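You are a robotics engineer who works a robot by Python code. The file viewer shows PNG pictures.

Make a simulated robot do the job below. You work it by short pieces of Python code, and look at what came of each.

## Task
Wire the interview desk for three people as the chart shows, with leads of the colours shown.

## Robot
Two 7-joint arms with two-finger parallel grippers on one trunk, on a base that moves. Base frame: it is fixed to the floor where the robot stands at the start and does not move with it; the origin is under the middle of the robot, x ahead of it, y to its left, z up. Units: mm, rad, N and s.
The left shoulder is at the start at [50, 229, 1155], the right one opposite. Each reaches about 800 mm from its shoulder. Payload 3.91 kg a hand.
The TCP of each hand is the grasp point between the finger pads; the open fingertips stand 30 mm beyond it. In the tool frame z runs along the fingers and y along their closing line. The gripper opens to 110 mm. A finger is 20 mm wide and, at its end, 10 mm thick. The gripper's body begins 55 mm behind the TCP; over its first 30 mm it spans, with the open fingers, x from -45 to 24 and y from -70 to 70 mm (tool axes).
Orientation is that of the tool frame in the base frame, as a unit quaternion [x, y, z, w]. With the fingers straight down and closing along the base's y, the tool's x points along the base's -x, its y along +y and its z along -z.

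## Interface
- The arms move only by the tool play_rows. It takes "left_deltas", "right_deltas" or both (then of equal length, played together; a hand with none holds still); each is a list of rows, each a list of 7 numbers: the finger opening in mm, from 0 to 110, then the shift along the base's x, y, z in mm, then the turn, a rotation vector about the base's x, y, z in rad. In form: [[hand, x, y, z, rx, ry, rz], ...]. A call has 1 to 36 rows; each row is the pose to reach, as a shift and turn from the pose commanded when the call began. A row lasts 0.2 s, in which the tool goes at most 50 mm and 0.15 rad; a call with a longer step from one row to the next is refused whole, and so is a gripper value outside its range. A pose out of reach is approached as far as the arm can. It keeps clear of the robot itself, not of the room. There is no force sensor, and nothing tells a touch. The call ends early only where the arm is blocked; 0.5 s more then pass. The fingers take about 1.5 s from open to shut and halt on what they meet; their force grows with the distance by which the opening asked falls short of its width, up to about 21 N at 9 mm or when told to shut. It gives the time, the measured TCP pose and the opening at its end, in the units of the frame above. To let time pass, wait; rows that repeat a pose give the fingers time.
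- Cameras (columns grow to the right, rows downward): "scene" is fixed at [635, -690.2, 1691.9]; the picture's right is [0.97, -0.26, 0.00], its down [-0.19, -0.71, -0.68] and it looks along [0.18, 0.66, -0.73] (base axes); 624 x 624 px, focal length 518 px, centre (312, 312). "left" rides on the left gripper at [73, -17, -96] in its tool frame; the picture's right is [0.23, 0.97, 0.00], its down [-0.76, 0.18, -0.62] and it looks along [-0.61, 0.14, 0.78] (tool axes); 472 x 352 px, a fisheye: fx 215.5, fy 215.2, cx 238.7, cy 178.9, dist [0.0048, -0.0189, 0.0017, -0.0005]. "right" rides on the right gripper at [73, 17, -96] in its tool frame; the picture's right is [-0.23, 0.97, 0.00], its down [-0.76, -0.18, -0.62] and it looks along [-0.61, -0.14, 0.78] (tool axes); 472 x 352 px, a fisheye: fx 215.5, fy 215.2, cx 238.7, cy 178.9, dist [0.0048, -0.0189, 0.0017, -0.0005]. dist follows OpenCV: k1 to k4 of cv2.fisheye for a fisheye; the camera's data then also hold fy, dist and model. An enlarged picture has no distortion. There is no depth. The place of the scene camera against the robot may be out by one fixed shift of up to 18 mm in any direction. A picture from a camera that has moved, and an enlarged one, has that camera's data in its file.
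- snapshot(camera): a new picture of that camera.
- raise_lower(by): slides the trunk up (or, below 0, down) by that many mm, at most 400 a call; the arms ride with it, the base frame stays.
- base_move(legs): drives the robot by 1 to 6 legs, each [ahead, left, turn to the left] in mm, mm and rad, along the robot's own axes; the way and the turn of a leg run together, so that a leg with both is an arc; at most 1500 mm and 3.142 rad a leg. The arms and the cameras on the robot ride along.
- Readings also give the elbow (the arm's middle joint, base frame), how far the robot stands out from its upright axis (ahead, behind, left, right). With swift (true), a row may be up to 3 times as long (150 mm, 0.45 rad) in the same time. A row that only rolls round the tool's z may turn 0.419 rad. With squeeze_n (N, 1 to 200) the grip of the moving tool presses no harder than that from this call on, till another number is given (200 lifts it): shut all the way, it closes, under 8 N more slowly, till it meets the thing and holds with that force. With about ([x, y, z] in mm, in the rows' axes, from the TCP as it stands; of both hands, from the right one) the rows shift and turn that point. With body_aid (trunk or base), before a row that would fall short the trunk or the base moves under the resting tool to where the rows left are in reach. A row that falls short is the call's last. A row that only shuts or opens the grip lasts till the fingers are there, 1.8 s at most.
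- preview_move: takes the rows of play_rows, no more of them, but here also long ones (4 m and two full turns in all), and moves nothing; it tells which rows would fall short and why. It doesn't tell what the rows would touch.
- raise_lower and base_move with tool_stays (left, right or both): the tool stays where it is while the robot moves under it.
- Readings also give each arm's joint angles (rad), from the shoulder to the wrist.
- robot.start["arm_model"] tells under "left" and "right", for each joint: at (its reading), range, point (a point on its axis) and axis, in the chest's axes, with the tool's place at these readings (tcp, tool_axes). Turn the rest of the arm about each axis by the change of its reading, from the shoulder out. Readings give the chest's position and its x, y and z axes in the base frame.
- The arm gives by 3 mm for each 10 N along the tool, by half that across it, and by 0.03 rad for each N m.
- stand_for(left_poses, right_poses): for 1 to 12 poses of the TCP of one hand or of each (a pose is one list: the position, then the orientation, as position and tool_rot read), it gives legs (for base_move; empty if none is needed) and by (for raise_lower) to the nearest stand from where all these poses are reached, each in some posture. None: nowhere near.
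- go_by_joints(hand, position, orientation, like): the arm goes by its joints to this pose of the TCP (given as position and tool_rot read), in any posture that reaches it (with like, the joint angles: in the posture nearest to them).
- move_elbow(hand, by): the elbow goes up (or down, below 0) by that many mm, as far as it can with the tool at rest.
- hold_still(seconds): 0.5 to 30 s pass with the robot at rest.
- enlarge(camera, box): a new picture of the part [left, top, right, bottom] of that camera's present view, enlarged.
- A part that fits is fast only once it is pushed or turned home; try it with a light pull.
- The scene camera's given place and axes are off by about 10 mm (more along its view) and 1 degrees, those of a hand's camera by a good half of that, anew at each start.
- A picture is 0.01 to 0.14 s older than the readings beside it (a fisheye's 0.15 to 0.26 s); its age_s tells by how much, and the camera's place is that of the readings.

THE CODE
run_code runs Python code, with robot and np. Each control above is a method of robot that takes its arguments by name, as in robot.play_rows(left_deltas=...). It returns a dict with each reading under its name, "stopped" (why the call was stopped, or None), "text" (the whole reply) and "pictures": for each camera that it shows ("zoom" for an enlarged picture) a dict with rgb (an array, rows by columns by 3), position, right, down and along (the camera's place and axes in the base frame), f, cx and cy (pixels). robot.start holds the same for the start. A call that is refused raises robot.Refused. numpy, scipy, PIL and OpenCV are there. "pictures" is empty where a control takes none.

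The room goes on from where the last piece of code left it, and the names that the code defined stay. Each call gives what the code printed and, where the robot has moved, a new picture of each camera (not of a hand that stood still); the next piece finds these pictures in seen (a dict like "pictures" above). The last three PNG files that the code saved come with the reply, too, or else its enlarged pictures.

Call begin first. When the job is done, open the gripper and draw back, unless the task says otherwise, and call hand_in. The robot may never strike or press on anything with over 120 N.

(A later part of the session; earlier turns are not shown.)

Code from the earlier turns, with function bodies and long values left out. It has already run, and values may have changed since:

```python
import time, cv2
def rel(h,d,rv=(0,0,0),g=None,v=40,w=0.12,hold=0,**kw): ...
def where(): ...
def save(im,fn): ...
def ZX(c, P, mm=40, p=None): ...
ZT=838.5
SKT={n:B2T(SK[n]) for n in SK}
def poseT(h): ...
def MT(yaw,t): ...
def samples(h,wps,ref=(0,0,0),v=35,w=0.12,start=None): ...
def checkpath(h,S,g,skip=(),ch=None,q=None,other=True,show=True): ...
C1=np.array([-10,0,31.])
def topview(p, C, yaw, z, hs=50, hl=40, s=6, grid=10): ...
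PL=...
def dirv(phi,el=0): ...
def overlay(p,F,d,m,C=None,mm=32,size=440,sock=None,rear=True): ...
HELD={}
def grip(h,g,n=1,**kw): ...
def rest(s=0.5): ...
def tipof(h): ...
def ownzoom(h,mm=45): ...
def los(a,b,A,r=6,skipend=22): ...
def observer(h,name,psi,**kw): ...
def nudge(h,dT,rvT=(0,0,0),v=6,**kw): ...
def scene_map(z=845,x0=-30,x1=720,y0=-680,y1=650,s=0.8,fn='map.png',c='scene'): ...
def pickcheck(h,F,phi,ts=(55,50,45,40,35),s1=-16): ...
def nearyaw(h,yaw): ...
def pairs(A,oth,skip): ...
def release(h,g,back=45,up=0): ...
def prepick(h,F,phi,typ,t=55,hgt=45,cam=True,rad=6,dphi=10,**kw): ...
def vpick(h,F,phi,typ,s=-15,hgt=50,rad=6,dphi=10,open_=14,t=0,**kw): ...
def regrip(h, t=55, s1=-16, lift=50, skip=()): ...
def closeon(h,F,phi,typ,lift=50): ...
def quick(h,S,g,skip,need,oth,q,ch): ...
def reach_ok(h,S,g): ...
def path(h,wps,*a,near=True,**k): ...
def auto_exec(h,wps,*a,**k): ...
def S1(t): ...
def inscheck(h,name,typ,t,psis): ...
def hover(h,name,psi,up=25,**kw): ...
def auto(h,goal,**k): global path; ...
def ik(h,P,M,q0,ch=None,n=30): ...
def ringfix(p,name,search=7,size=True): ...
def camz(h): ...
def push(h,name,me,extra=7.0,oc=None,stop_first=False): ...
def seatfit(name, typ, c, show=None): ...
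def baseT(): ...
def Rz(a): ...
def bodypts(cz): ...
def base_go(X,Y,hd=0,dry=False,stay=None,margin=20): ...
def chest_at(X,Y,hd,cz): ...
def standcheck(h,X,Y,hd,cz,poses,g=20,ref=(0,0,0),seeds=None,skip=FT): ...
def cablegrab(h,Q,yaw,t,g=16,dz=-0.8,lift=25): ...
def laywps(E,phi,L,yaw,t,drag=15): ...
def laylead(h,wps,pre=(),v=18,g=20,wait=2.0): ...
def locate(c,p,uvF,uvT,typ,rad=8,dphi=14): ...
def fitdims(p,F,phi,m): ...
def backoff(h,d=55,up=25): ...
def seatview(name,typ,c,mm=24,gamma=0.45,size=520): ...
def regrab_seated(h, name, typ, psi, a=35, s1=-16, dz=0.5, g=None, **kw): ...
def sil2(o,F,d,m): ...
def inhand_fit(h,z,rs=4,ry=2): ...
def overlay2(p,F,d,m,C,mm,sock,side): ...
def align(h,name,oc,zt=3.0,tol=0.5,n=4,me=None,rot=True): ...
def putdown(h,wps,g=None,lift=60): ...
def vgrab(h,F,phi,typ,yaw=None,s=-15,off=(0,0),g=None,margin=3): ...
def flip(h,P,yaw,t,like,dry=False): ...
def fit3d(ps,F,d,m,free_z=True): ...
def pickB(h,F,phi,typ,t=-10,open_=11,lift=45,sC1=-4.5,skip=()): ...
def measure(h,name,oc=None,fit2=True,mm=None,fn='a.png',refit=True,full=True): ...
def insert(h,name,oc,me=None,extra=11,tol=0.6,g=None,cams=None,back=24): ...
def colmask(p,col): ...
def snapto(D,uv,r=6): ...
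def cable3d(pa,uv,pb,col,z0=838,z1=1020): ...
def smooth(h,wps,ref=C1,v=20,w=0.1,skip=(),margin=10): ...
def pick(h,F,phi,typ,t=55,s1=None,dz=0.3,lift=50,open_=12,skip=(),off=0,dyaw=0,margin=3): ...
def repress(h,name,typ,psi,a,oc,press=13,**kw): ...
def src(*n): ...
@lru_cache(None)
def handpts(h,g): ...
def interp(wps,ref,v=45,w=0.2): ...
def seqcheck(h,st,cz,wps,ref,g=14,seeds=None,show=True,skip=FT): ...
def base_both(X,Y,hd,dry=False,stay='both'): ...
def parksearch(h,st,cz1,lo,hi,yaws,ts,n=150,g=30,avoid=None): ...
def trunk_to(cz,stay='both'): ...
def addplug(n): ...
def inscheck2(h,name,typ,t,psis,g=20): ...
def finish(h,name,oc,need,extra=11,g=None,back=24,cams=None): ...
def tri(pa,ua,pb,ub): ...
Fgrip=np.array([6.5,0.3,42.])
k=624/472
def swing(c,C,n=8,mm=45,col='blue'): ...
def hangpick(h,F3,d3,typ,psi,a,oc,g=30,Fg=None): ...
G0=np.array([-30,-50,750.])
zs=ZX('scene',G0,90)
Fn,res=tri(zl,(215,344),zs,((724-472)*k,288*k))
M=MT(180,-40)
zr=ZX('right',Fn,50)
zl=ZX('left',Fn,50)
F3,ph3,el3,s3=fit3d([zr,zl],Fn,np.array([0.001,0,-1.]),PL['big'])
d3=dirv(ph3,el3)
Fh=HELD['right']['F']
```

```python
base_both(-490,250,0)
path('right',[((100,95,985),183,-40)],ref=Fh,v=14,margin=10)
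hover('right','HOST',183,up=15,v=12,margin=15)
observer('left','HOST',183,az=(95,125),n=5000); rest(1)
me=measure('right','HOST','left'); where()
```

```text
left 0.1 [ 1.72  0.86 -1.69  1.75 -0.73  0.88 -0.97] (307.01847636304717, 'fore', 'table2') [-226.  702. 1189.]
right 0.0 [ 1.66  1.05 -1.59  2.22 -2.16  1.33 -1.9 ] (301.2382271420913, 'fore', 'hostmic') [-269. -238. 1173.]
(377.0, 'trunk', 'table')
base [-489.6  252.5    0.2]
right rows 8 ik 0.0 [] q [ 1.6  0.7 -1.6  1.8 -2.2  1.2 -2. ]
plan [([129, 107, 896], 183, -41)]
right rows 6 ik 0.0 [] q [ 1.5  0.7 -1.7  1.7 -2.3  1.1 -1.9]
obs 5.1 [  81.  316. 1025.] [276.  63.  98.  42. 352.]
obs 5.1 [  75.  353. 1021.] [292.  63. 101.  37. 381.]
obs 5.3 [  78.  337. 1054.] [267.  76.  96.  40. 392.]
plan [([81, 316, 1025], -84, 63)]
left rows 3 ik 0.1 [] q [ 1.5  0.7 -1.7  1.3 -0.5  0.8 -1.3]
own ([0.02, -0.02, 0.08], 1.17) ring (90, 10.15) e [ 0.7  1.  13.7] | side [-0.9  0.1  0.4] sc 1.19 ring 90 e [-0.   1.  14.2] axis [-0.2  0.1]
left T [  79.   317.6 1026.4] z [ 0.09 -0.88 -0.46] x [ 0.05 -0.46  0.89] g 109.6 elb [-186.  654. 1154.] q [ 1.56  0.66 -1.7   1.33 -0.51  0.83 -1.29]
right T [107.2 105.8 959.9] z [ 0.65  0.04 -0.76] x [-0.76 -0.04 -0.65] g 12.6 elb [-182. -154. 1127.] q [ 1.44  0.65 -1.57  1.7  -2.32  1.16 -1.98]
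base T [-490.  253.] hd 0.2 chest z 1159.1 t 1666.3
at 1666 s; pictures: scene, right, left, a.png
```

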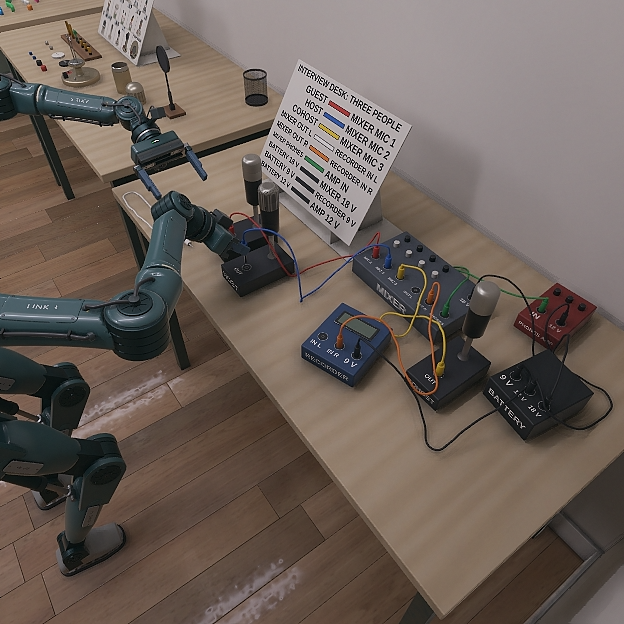

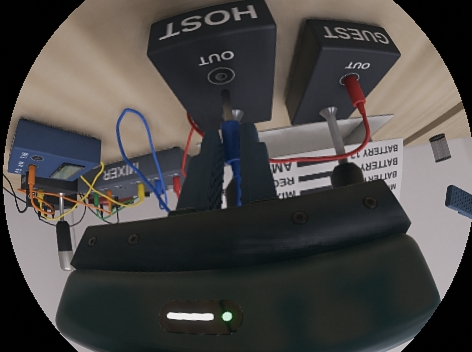

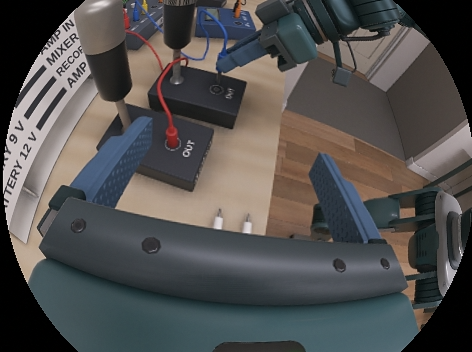

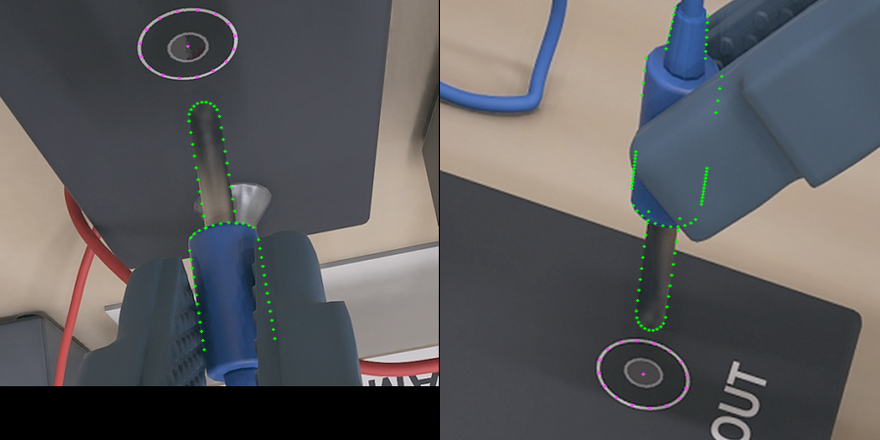

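```python
insert('right','HOST','left',me=me,extra=12,tol=0.6)
```

```text
own None ring (80, 10.32) e [1.1 0.3 2.9] | side [ 0.1 -0.1  0.4] sc 1.07 ring 80 e [1.2 0.3 2.9] axis [-0.2  0.1]
own None ring (81, 10.19) e [ 0.7 -0.7  3.9] | side [-0.1  0.   0.3] sc 1.12 ring 80 e [ 0.6 -0.7  4. ] axis [-0.3  0. ]
own None ring (81, 10.25) e [ 0.5 -0.6  3. ] | side [ 0.1 -0.   0.4] sc 1.10 ring 80 e [ 0.6 -0.6  2.9] axis [-0.3  0. ]
own None ring (81, 10.26) e [ 0.5 -0.7  2.9] | side [ 0.1 -0.   0.2] sc 1.08 ring 80 e [ 0.6 -0.7  2.9] axis [-0.3  0. ]
own None ring (81, 10.17) e [-0.1  0.1 -7.2] axis [ 0.1 -0.1]
need 33.1 cmd/travel [(9.9, 11.1), (36.1, 31.6), (38.1, 33.5), (40.1, 34.3), (42.1, 33.6), (44.1, 33.7), (45.1, 34.5)]
right elev 28 ring (67, np.float64(10.2))
left elev 43 ring (69, np.float64(10.19))
at 1684 s; pictures: scene, right, a.png, b.png
```

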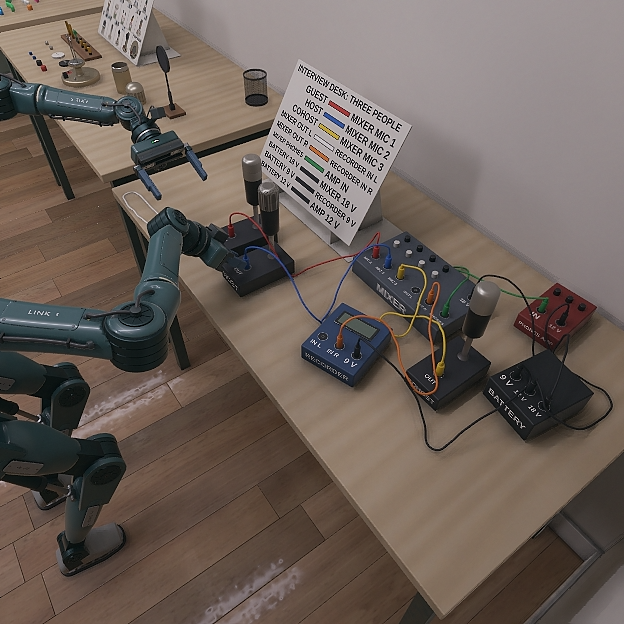

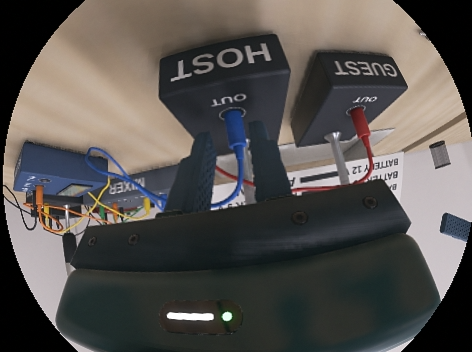

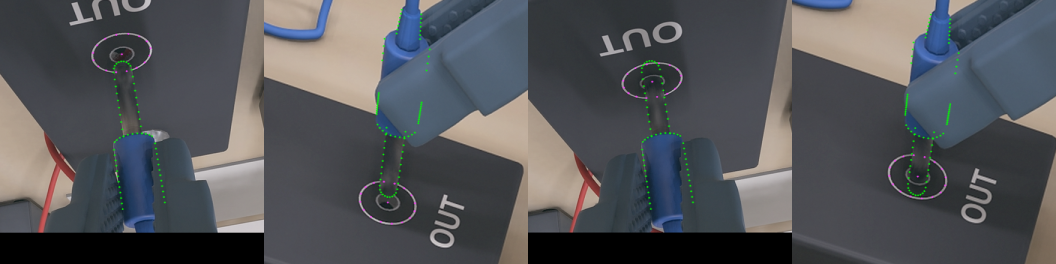

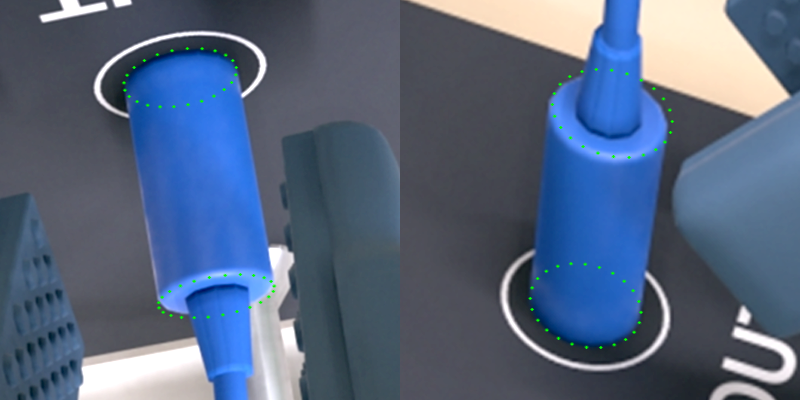

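```python
addplug('HOST')
backoff('right',50,25)
path('right',[((-10,-20,1080),110,5),((20,-30,1190),25,50)],g=30,v=30)
path('left',[((50,340,1040),-90,45)],g=50,v=30)
trunk_to(1250); base_both(-380,280,0)
path('left',[((45,330,ZT+75),-90,30)],g=70,v=20,ref=C1); rest()
z=ZX('left',np.array([50,295,845.]),60); save(topview(z,(50,305),-90,ZT+6,hs=55,hl=55,s=7),'a.png'); where()
```

```text
right rows 4 ik 0.0 [(17, 'finger', 'p_HOST', 0), (37, 'finger', 'hostbase', 0)] q [ 1.6  0.8 -1.6  1.9 -2.3  1.3 -1.9]
right rows 27 ik 0.1 [] q [ 1.9  1.3 -1.4  1.9 -1.6  1.1  0.3]
left rows 3 ik 0.1 [] q [ 1.7  0.7 -1.8  1.4 -0.8  1.  -1.1]
left 0.1 [ 1.49  0.65 -1.7   1.38 -0.89  0.92 -1.13] (262.18916647302257, 'fore', 'guestmic')
right 0.0 [ 1.42  1.32 -1.2   2.03 -1.76  0.95  0.34] (384.0902322659558, 'fore', 'hostmic')
left 0.1 [ 1.54  0.81 -1.8   1.88 -1.13  0.69 -0.8 ] (261.0451550998379, 'fore', 'guestmic') [-103.  720. 1242.]
right 0.0 [ 1.36  1.72 -1.15  2.36 -1.61  0.85  0.29] (383.76717718767105, 'fore', 'hostmic') [-357. -258. 1267.]
(267.0, 'trunk', 'table')
base [-378.6  277.8    0. ]
left rows 6 ik 0.3 [] q [ 1.5  0.7 -1.9  1.8 -1.5  0.7 -0.5]
left T [ 44.4 336.8 944.7] z [-0.   -0.5  -0.87] x [-0.   -0.87  0.5 ] g 69.5 elb [ -60.  650. 1285.] q [ 1.74  0.55 -2.26  1.82 -1.2   0.48 -0.64]
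right T [  22.2  -31.5 1187.7] z [ 0.7   0.32 -0.64] x [0.58 0.27 0.77] g 29.8 elb [-356. -260. 1267.] q [ 1.38  1.72 -1.16  2.37 -1.62  0.86  0.31]
base T [-378.  278.] hd 0.1 chest z 1253.0 t 1700.2
at 1700 s; pictures: scene, right, left, a.png
```

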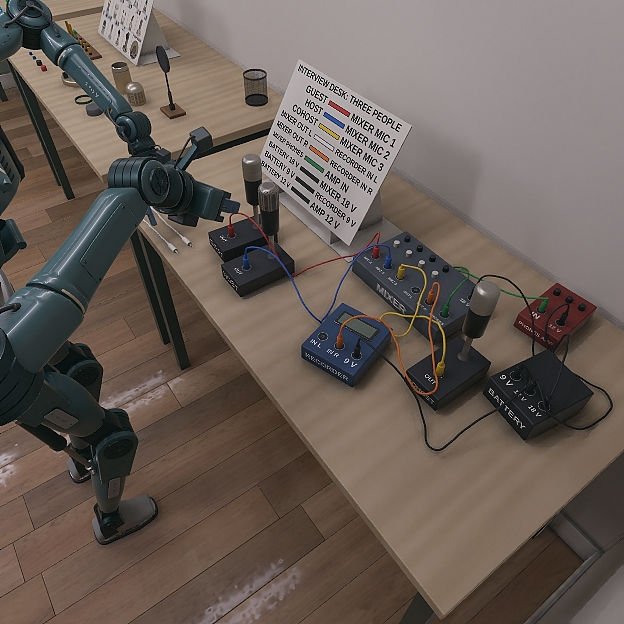

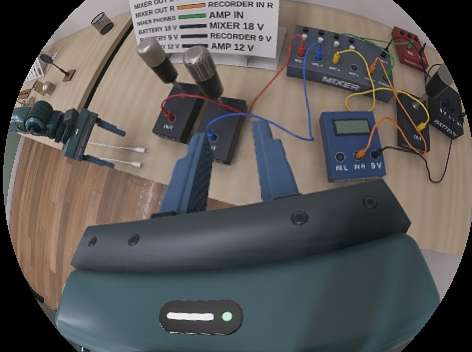

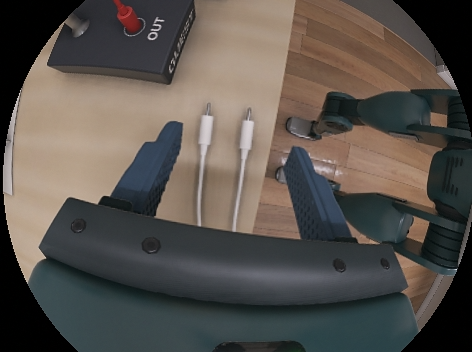

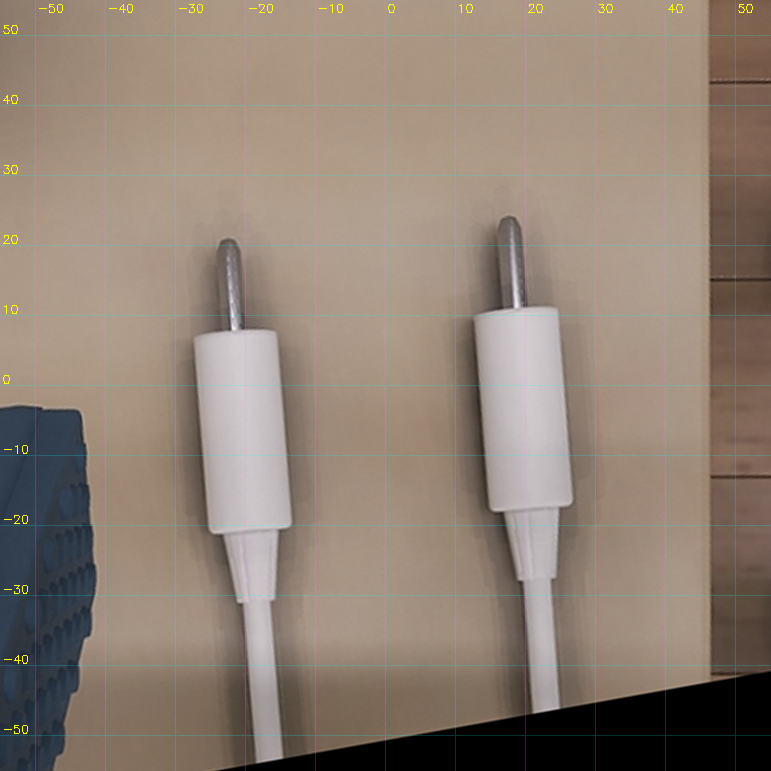

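```python
Fw,phw=prepick('left',np.array([31.3,294,844.2]),-85.7,'mini',t=49,hgt=45,rad=4,dphi=5)
pick('left',Fw,phw,'mini',t=49,lift=55,open_=11); where()
```

```text
plan [([30, 308, 884], -86, 49)]
left rows 3 ik 0.3 [] q [ 1.3  0.7 -2.   1.8 -1.1  0.3 -1. ]
plug [ 32.3 294.6 844.2] -85.2 1.62
49 [(31, 'body', 'table'), (65, 'finger', 'guestbase'), (68, 'wrist', 'table')]
left rows 4 ik 0.1 [] q [ 1.2  0.7 -1.9  1.7 -1.2  0.4 -1. ]
correct [-0.3 -1.9] score 1.54
fit [ 32.7 292.4 844.2] -84.3 1.43
width 10.5 10.5 refit ([-0.07, 0.03, -0.54], 1.57) F [ 3.7 -0.5 43.2] d [ 0.65 -0.01  0.76]
left T [ 30.1 329.8 922.6] z [ 0.06 -0.76 -0.65] x [ 0.05 -0.65  0.76] g 10.5 elb [ -96.  704. 1202.] q [ 1.41  0.75 -2.05  1.83 -1.03  0.3  -1.02]
right T [  21.5  -30.8 1189.4] z [ 0.7   0.33 -0.64] x [0.58 0.27 0.77] g 29.8 elb [-353. -261. 1261.] q [ 1.39  1.72 -1.15  2.37 -1.61  0.87  0.31]
base T [-378.  278.] hd 0.1 chest z 1249.2 t 1708.0
at 1708 s; pictures: scene, left, a.png, b.png
```

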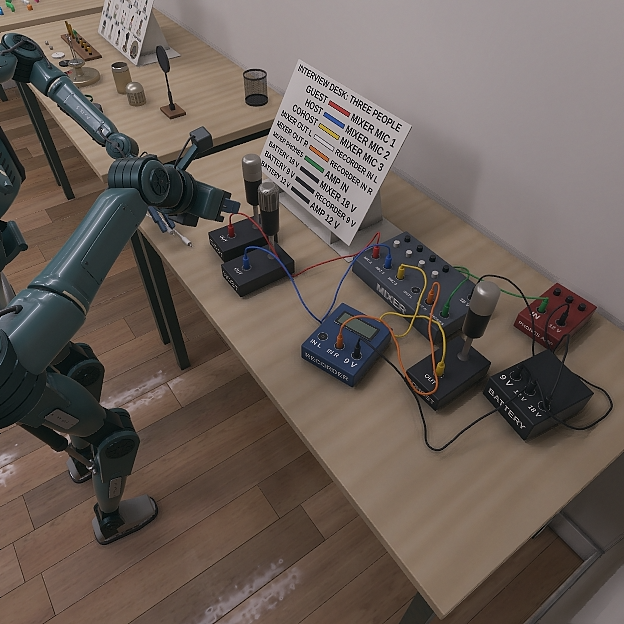

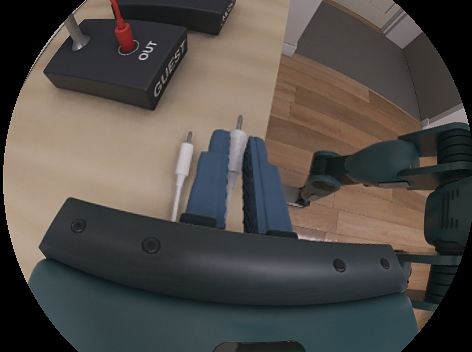

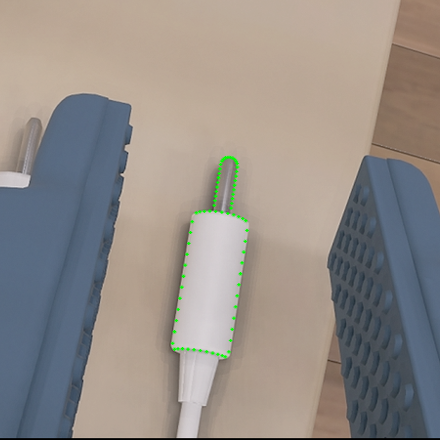

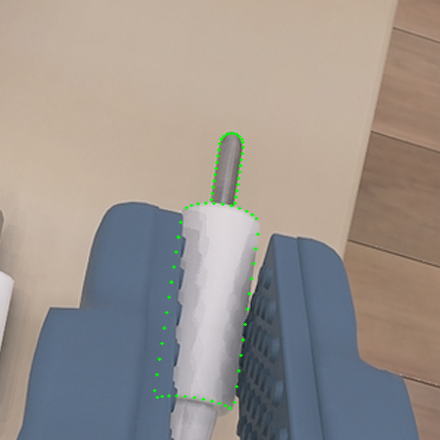

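```python
rel('left',(0,0,-40),v=10); P,M=poseT('left'); zc=(P+M@C1)[2]; print(zc)
rel('left',(0,0,ZT+1.5-zc),v=4); grip('left',23,2); rest(); P,M=poseT('left'); print((P+M@C1))
rel('left',(0,0,ZT-0.8-(P+M@C1)[2]),v=2); rest(); P,M=poseT('left'); print((P+M@C1))
closeon('left',np.array([32.7,292.4,844.2]),-85,'mini',55)
H=HELD['left']; print((H['F']-C1)@np.array([H['d'][2],0,-H['d'][0]]))
```

```text
854.0107537205952
[ 30.43 312.06 839.84]
[ 30.14 311.9  839.86]
fit [ 32.3 294.  844.2] -84.7 1.42
width 10.6 10.5 refit ([-0.07, 0.08, -0.29], 1.59) F [ 4.6 -0.5 42.4] d [ 0.65 -0.01  0.76]
3.642284170764287
at 1716 s; pictures: scene, left, b.png
```

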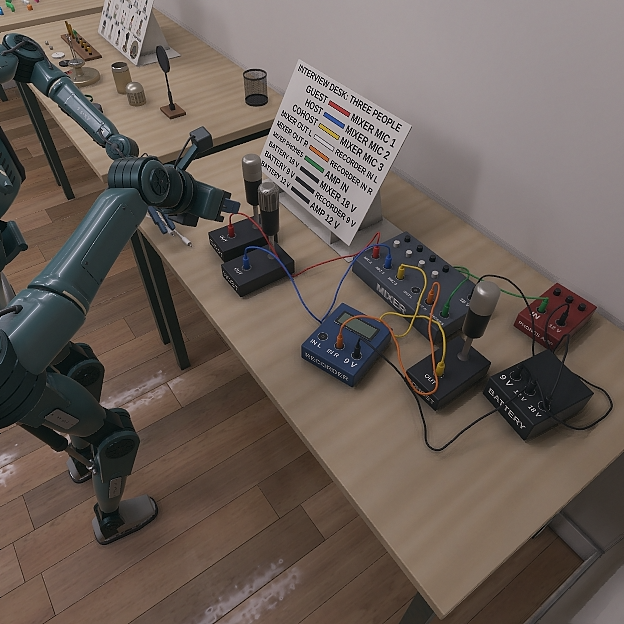

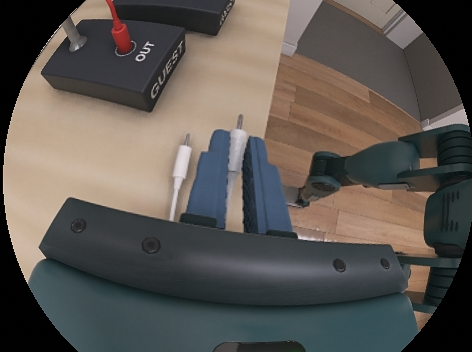

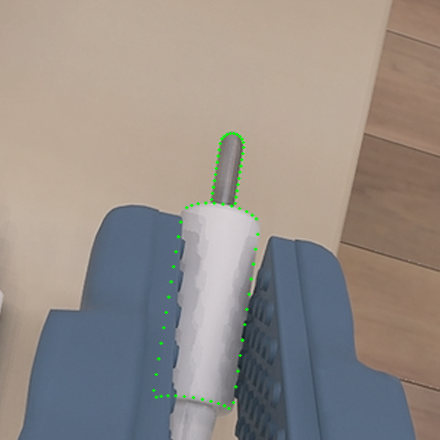

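```python
path('left',[((80,400,1000),-110,30),((120,460,1150),-145,0)],ref=C1,v=16)
trunk_to(1280)
path('left',[((140,460,1330),-165,-35),((130,440,1455),-170,-45)],ref=C1,v=12); rest(4); where()
save(ZX('scene',np.array([140,440,1100.]),380)['rgb'],'b.png')
z=ownzoom('left'); print(inhand_fit('left',z),HELD['left'])
```

```text
left rows 24 ik 0.2 [] q [ 2.   0.6 -1.7  1.6 -1.3  1.6 -1.6]
left 0.0 [ 1.95  0.66 -1.81  1.62 -1.28  1.56 -1.61] (343.1759965229145, 'fore', 'guestmic')
right 0.0 [ 1.3   1.75 -1.19  2.39 -1.7   0.76  0.33] (384.56707479997044, 'fore', 'hostmic')
left rows 30 ik 0.1 [] q [ 2.4  0.6 -1.6  1.6 -1.6  1.7 -2. ]
left T [ 100.9  433.5 1469.1] z [ 0.69  0.13 -0.71] x [-0.7  -0.12 -0.71] g 10.3 elb [-170.  656. 1499.] q [ 2.52  0.56 -1.75  1.61 -1.48  1.59 -1.99]
right T [  21.2  -30.6 1189.2] z [ 0.7   0.33 -0.64] x [0.58 0.27 0.77] g 29.8 elb [-357. -262. 1293.] q [ 1.35  1.73 -1.24  2.39 -1.71  0.78  0.33]
base T [-378.  278.] hd 0.1 chest z 1279.4 t 1734.5
([0.07, -0.2, -0.49], 1.78) {'typ': 'mini', 'F': array([ 4.66, -0.69, 42.41]), 'd': array([ 0.65, -0.01,  0.76])}
at 1736 s; pictures: scene, left, b.png
```

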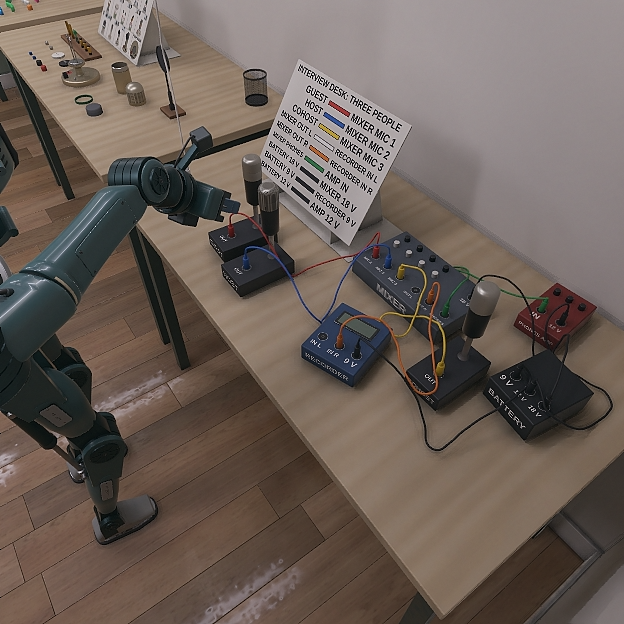

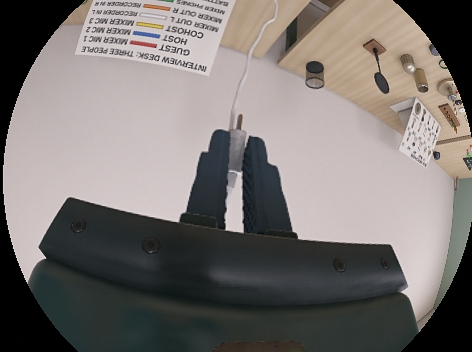

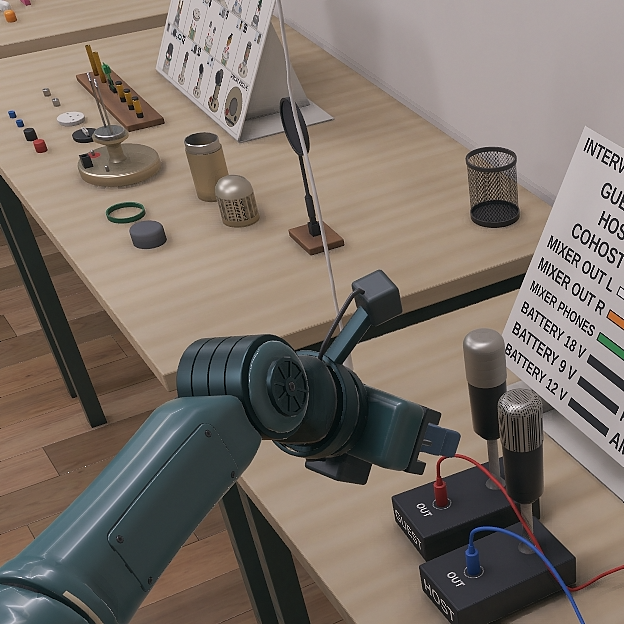

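```python
base_go(-590,278,0); rest(3)
base_go(-590,-110,0); rest(3)
smooth('left',[((-80,-50,1300),-175,-45),((-70,-60,1080),-180,-42)],v=14); rest(2); where()
save(ZX('scene',np.array([-30,-60,800.]),380)['rgb'],'b.png')
```

```text
base way [(203, ('rightfinger', 'hostmic')), (265, ('trunk', 'table')), (278, ('rightfinger', 'hoststem'))]
base [-593.4  278.8   -0.5]
base way [(76, ('rightupper', 'wallR')), (78, ('rightfore', 'wallR')), (256, ('rightwrist', 'wallR'))]
base [-586.1 -117.7    0.5]
left rows 30 ik 0.1 [] q [ 1.8  0.4 -1.9  2.  -2.3  1.3 -1.4]
left T [ -99.3  -59.9 1095.7] z [ 0.67 -0.   -0.74] x [-0.74  0.   -0.67] g 10.3 elb [-259.  202. 1378.] q [ 1.94  0.35 -2.1   2.01 -2.21  1.17 -1.26]
right T [-181.5 -422.7 1189.6] z [ 0.69  0.33 -0.64] x [0.58 0.27 0.77] g 29.8 elb [-561. -658. 1292.] q [ 1.35  1.73 -1.24  2.39 -1.71  0.78  0.33]
base T [-586. -118.] hd 0.5 chest z 1279.6 t 1765.5
at 1766 s; pictures: scene, right, left, b.png
```

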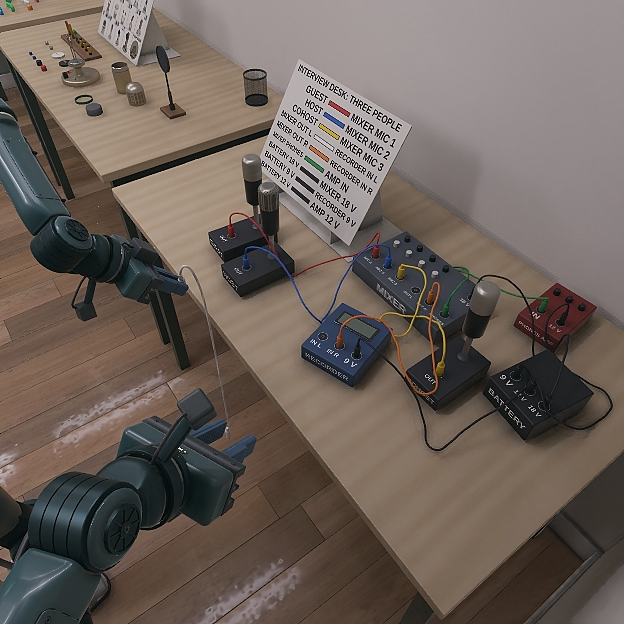

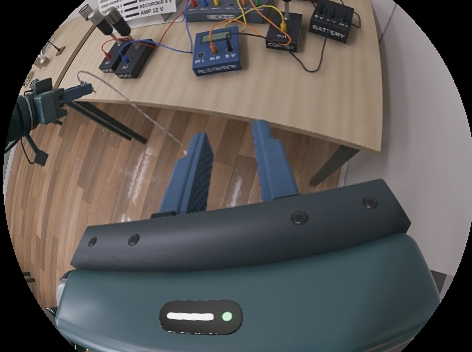

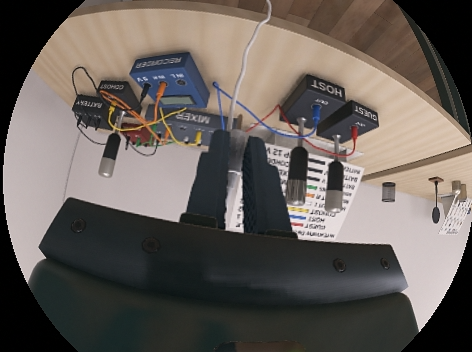

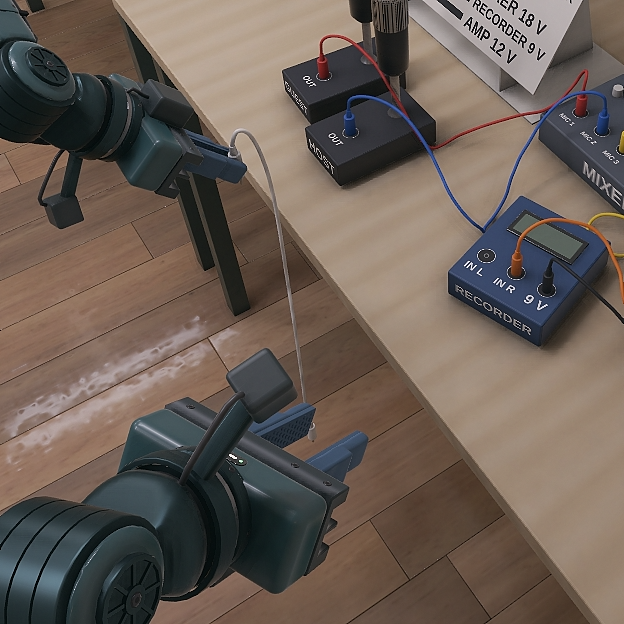

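```python
path('left',[((-20,-110,1070),-180,-42)],ref=C1,v=12)
base_go(-470,-120,0)
path('right',[((110,-500,1120),25,55)],g=110,v=30)
path('left',[((170,-150,1070),-180,-42)],ref=C1,v=12)
base_both(-335,-145,-16)
path('left',[((300,-175,1030),-178,-42),((375,-178,985),-176,-41)],ref=C1,v=12,margin=15); rest(1)
save(ZX('scene',np.array([300,-160,900.]),230)['rgb'],'b.png'); where()
```

```text
left rows 7 ik 0.1 [] q [ 1.7  0.2 -1.9  1.7 -2.2  1.2 -1.4]
base way [(66, ('rightupper', 'wallR')), (68, ('rightfore', 'wallR')), (163, ('leftfinger', 'p_INR'))]
base [-472.6 -120.5    0. ]
right rows 7 ik 0.0 [] q [ 1.2  1.3 -1.3  1.6 -1.5  0.6 -0.2]
left rows 7 ik 0.1 [] q [ 1.7  0.1 -1.9  1.3 -2.1  1.1 -1.7]
left 0.1 [ 1.8   0.55 -2.    2.17 -2.28  1.48 -1.12] (212.23307773605302, 'fore', 'hostmic') [  75.  128. 1333.]
right 0.0 [ 1.18  1.19 -1.27  1.96 -1.77  0.61  0.05] (41.69547101930948, 'upper', 'wallR') [-308. -683. 1234.]
(200.74741278660656, 'trunk', 'table')
base [-332.6 -147.3  -16. ]
left rows 20 ik 0.1 [] q [ 1.5  0.3 -1.9  1.2 -2.3  1.1 -1.6]
left T [ 350.1 -180.6 1002.8] z [ 0.66  0.04 -0.75] x [-0.75 -0.06 -0.66] g 10.3 elb [  84.   38. 1284.] q [ 1.62  0.27 -2.15  1.18 -2.13  0.94 -1.49]
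right T [ 108.4 -500.8 1120.2] z [ 0.74  0.35 -0.57] x [0.52 0.25 0.82] g 110.0 elb [-310. -683. 1243.] q [ 1.23  1.2  -1.34  1.96 -1.77  0.58  0.06]
base T [-332. -147.] hd -16.0 chest z 1279.2 t 1788.5
at 1789 s; pictures: scene, right, left, b.png
```

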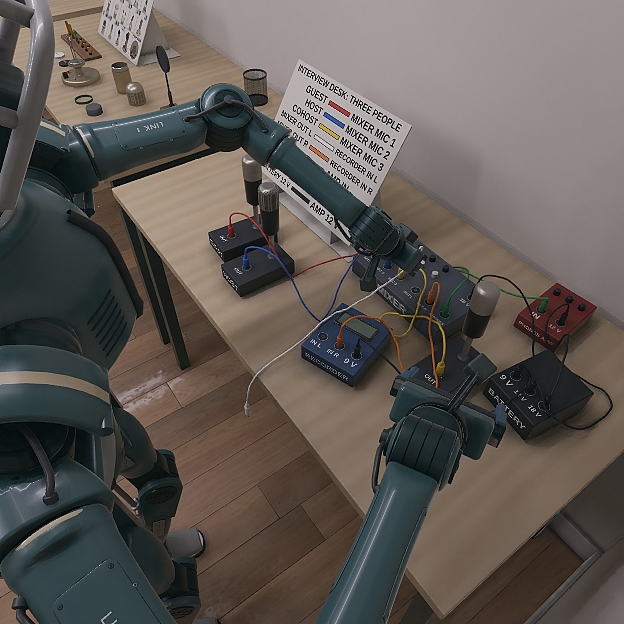

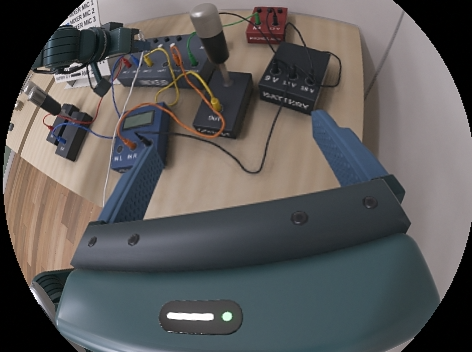

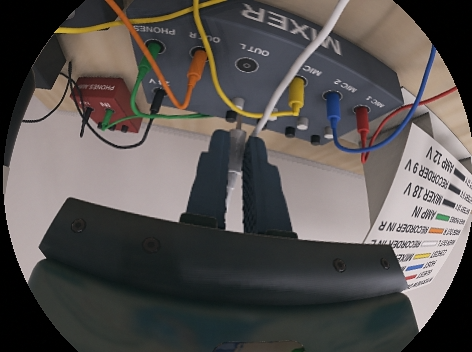

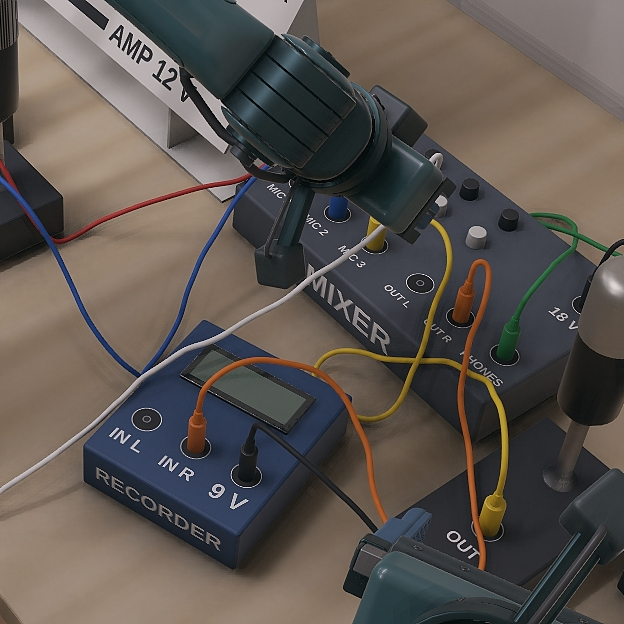

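```python
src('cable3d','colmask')
pl=ZX('left',SKT['OUTL']+[0,0,35],70); ps=ZX('scene',SKT['OUTL']+[0,0,35],80); pr=ZX('right',SKT['OUTL']+[0,0,35],80)
save(np.hstack([pl['rgb'],pr['rgb'],cv2.resize(ps['rgb'],(472,472))]),'a.png')
```

```text
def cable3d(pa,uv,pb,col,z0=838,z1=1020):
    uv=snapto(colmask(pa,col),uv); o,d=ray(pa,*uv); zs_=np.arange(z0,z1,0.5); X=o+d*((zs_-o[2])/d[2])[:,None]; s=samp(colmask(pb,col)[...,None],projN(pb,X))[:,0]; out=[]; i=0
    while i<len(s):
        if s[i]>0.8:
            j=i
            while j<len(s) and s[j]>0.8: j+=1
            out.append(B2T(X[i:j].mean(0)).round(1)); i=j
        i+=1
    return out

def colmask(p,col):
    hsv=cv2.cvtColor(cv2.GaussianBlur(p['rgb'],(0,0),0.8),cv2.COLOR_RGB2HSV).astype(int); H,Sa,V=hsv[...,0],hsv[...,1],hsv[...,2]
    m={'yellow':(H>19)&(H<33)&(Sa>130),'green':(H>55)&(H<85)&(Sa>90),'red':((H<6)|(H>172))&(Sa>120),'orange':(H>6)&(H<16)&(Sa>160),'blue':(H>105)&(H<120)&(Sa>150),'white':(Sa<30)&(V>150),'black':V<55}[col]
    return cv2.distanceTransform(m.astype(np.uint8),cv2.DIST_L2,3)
at 1789 s; pictures: a.png
```

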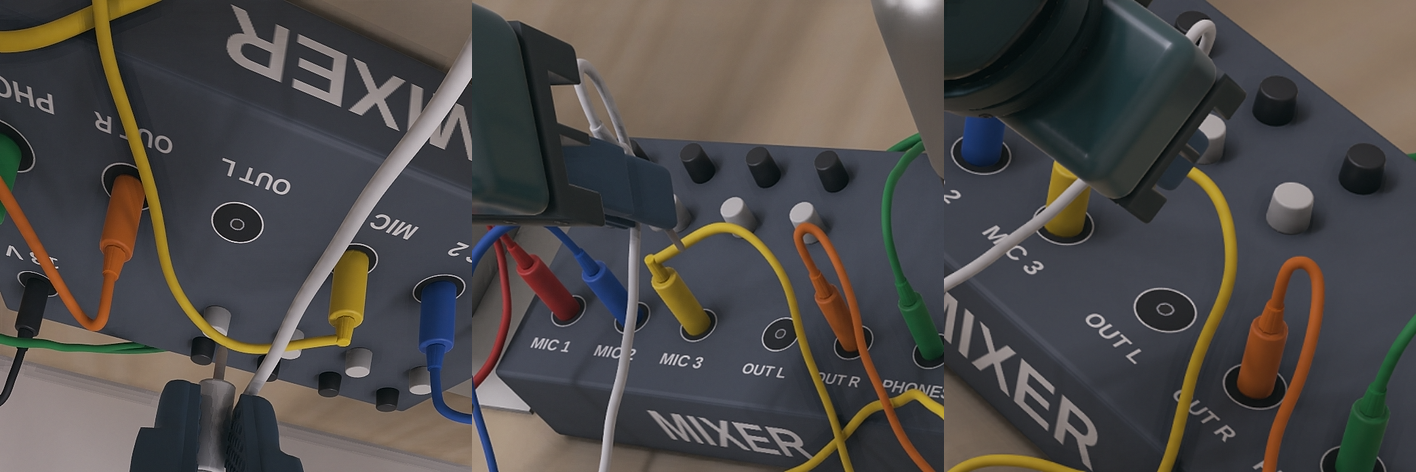

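```python
for uv in[(310,346),(270,350),(235,345),(200,322),(172,280),(158,230),(145,180),(125,120),(108,60)]:
    print(uv,[(x-SKT['OUTL']).round() .tolist() for x in cable3d(pl,uv,pr,'yellow')])
```

```text
(310, 346) [[34.0, 47.0, 25.0], [-10.0, 30.0, 52.0]]
(270, 350) [[8.0, 18.0, 48.0], [-28.0, 8.0, 69.0]]
(235, 345) [[10.0, 7.0, 49.0], [-0.0, 5.0, 55.0], [-8.0, 3.0, 60.0], [-10.0, 3.0, 61.0], [-16.0, 1.0, 64.0], [-35.0, -3.0, 75.0]]
(200, 322) [[10.0, -8.0, 44.0], [-51.0, -16.0, 80.0]]
(172, 280) [[-0.0, -23.0, 36.0], [-59.0, -24.0, 76.0]]
(158, 230) [[-13.0, -30.0, 28.0], [-64.0, -29.0, 69.0]]
(145, 180) [[-26.0, -38.0, 22.0]]
(125, 120) [[-36.0, -45.0, 15.0]]
(108, 60) [[-28.0, -55.0, -11.0], [-45.0, -51.0, 9.0]]
at 1789 s; pictures: none, as the robot has not moved
```

```python
H=HELD['left']; a=np.degrees(np.arctan2(H['d'][0],H['d'][2])); S=SKT['OUTL']
path('left',[(S+[-32,0,50],-178,-a),(S+[-28,0,14],-178,-a),(S+[0,0,12],-178,-a)],ref=tipof('left'),v=8,margin=8); rest(1)
auto('right',((200,-385,1030),38,76),g=110,tries=40,margin=30,v=30,w=0.14); rest(1)
me=measure('left','OUTL','right')
```

```text
left rows 12 ik 0.2 [(27, 'finger', 'p_OUTR', 11), (31, 'finger', 'mixer', 11), (33, 'finger', 'p_MIC3', 11)] q [ 1.4  0.3 -1.9  1.  -2.3  0.9 -1.7]
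  now [(23, 'finger', 'p_OUTR'), (27, 'finger', 'p_MIC3')]
plan [([200, -385, 1030], 38, 76)]
right rows 6 ik 0.2 [] q [ 0.8  0.7 -1.1  1.5 -1.2  0.3 -1. ]
own ([-0.07, -0.14, -0.59], 1.02) ring (90, 10.26) e [-3.9  2.5 10.6] | side [-1.6  0.9 -0.2] sc 0.72 ring 70 e [-5.3  2.3 11.4] axis [-1.1 -0.5]
at 1795 s; pictures: scene, right, left, a.png
```

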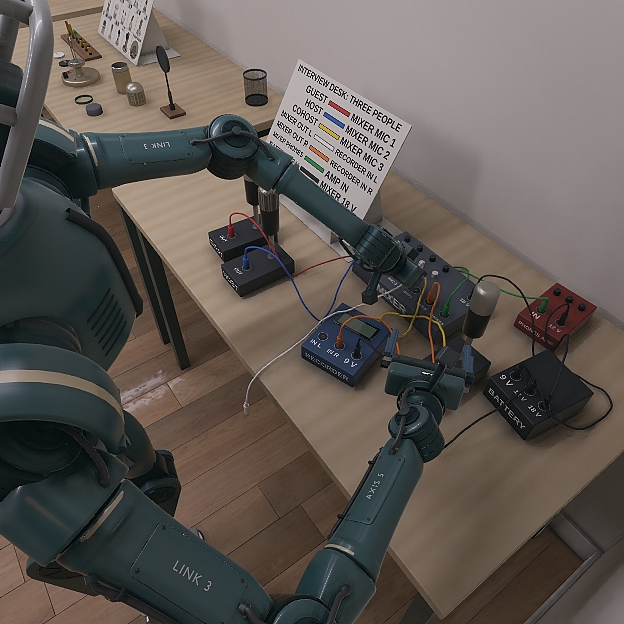

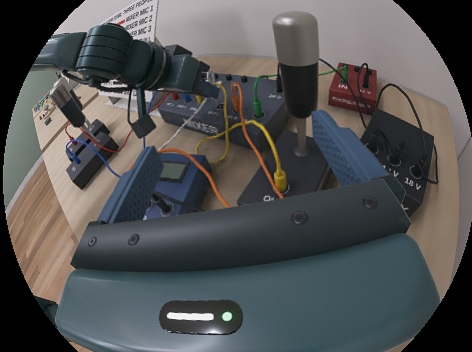

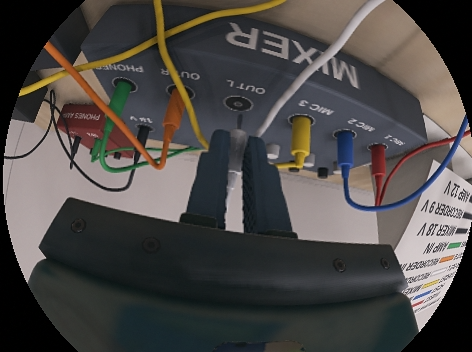

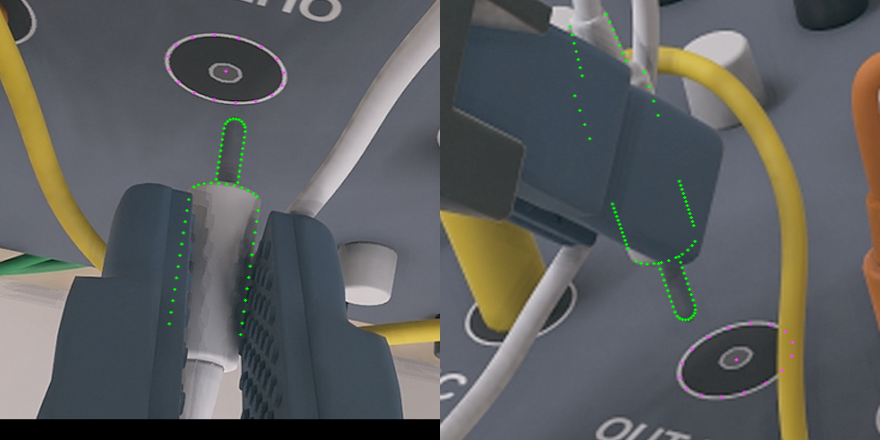

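```python
me=align('left','OUTL','right',me=me,tol=0.5,zt=4)
me=measure('left','OUTL','right')
```

```text
own None ring (85, 10.36) e [-0.3 -0.5  3.1] | side [-0.3  0.  -0.5] sc 0.68 ring 69 e [-0.5 -0.6  3.3] axis [-0.2 -0.1]
own None ring (87, 10.53) e [-0.   0.4  5.4] | side [ 0.6 -0.   0. ] sc 0.64 ring 64 e [0.5 0.5 5.2] axis [-0.2  0.1]
own None ring (85, 10.38) e [ 1.  -0.1  2.9] | side [-0.1 -0.  -0.2] sc 0.58 ring 69 e [ 0.9 -0.1  3. ] axis [-0.1  0.1]
own None ring (86, 10.47) e [ 0.2 -1.   4.2] | side [ 0.4  0.  -0.1] sc 0.58 ring 67 e [ 0.5 -0.9  4. ] axis [-0.1 -0.1]
own ([-0.02, -0.13, -0.11], 0.91) ring (86, 10.47) e [ 0.2 -1.   4.2] | side [ 0.3 -0.1  0. ] sc 0.57 ring 67 e [ 0.4 -1.   4.1] axis [-0.1  0.4]
at 1800 s; pictures: scene, left, a.png
```

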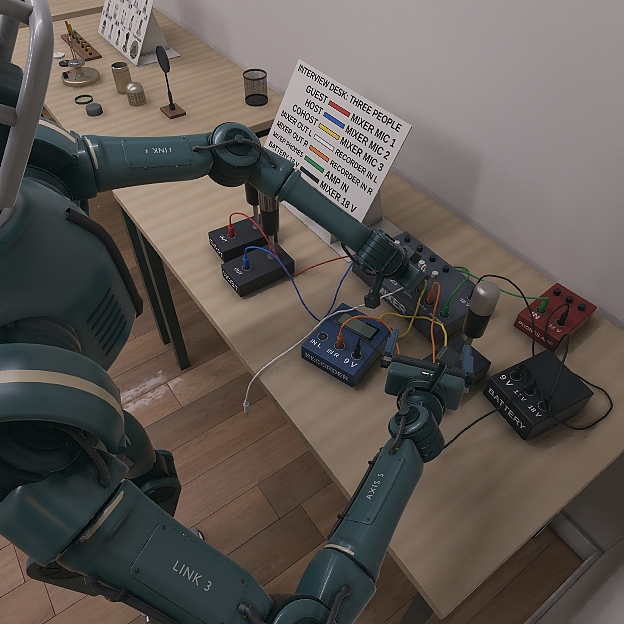

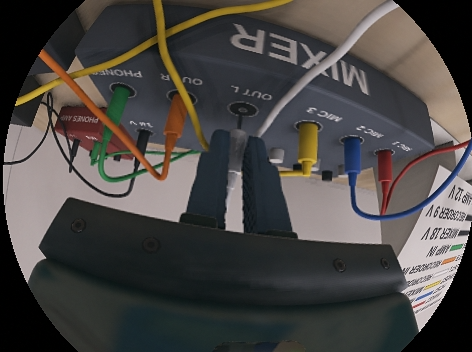

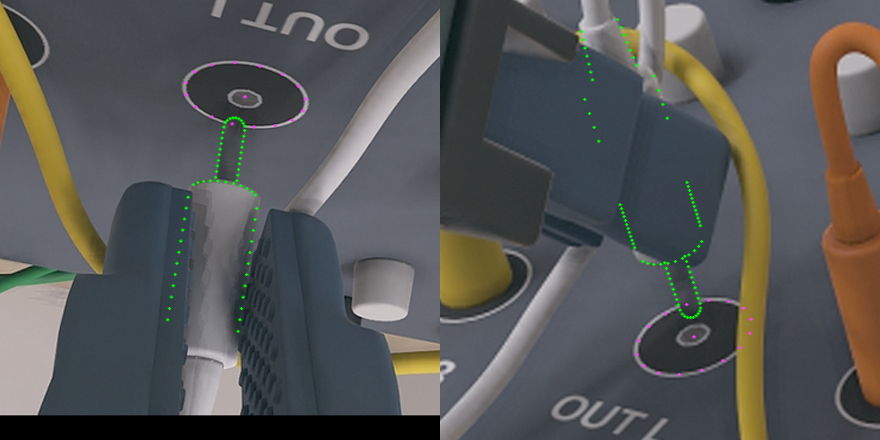

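```python
def enter(h,name,oc,me,n=5):
    S=SKT[name]; e=me['tip']-S
    nudge(h,(-e[0]*0.8,-e[1]*0.8,-(e[2]+4.5)),v=2)
    for i in range(n):
        me=measure(h,name,oc,fit2=False,refit=False,mm=20); e=me['tip']-S
        if e[2]<-1.8: return -e[2]
        u=-e[:2]; L=np.linalg.norm(u); u=u/L*(L+0.6)
        nudge(h,(u[0],u[1],-0.5),v=1)
    raise Exception('not in')
dep=enter('left','OUTL','right',me); print(dep)
```

```text
own None ring (85, 10.27) e [ 0.3  0.  -3.3] axis [0.3 0.6]
3.3033019543763658
at 1802 s; pictures: scene, left, a.png
```

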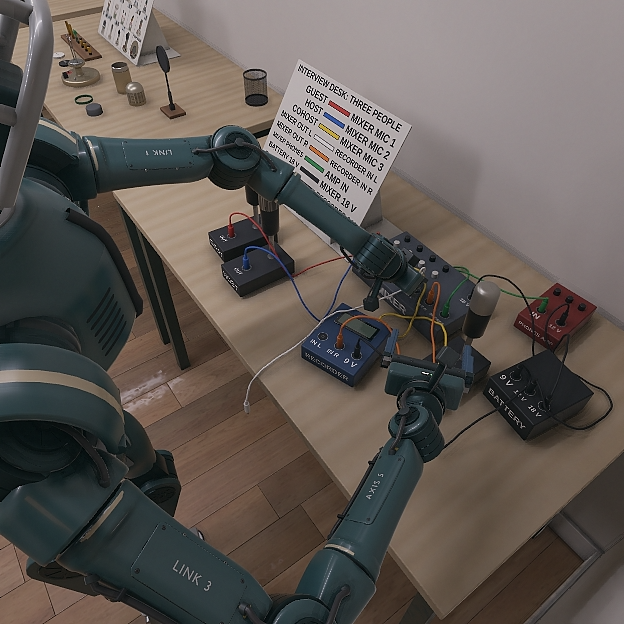

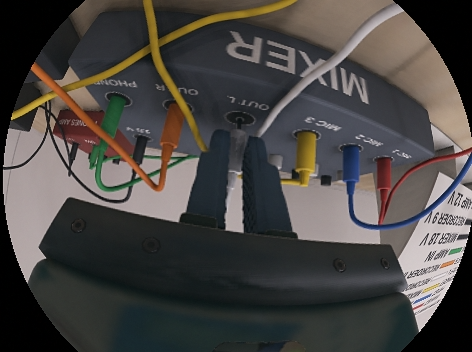

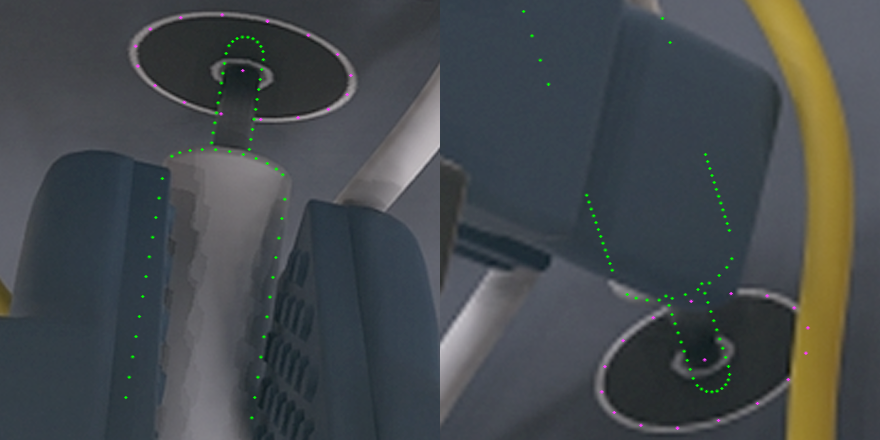

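```python
finish('left','OUTL','right',10.4,extra=11,g=20)
```

```text
need 10.4 [(12.4, 6.7), (14.4, 10.8), (16.4, 11.3), (18.4, 11.3), (20.4, 10.8), (21.4, 10.9)]
left elev 26 ring (70, np.float64(10.48))
right elev 32 ring (42, np.float64(10.26))
at 1814 s; pictures: scene, left, b.png
```

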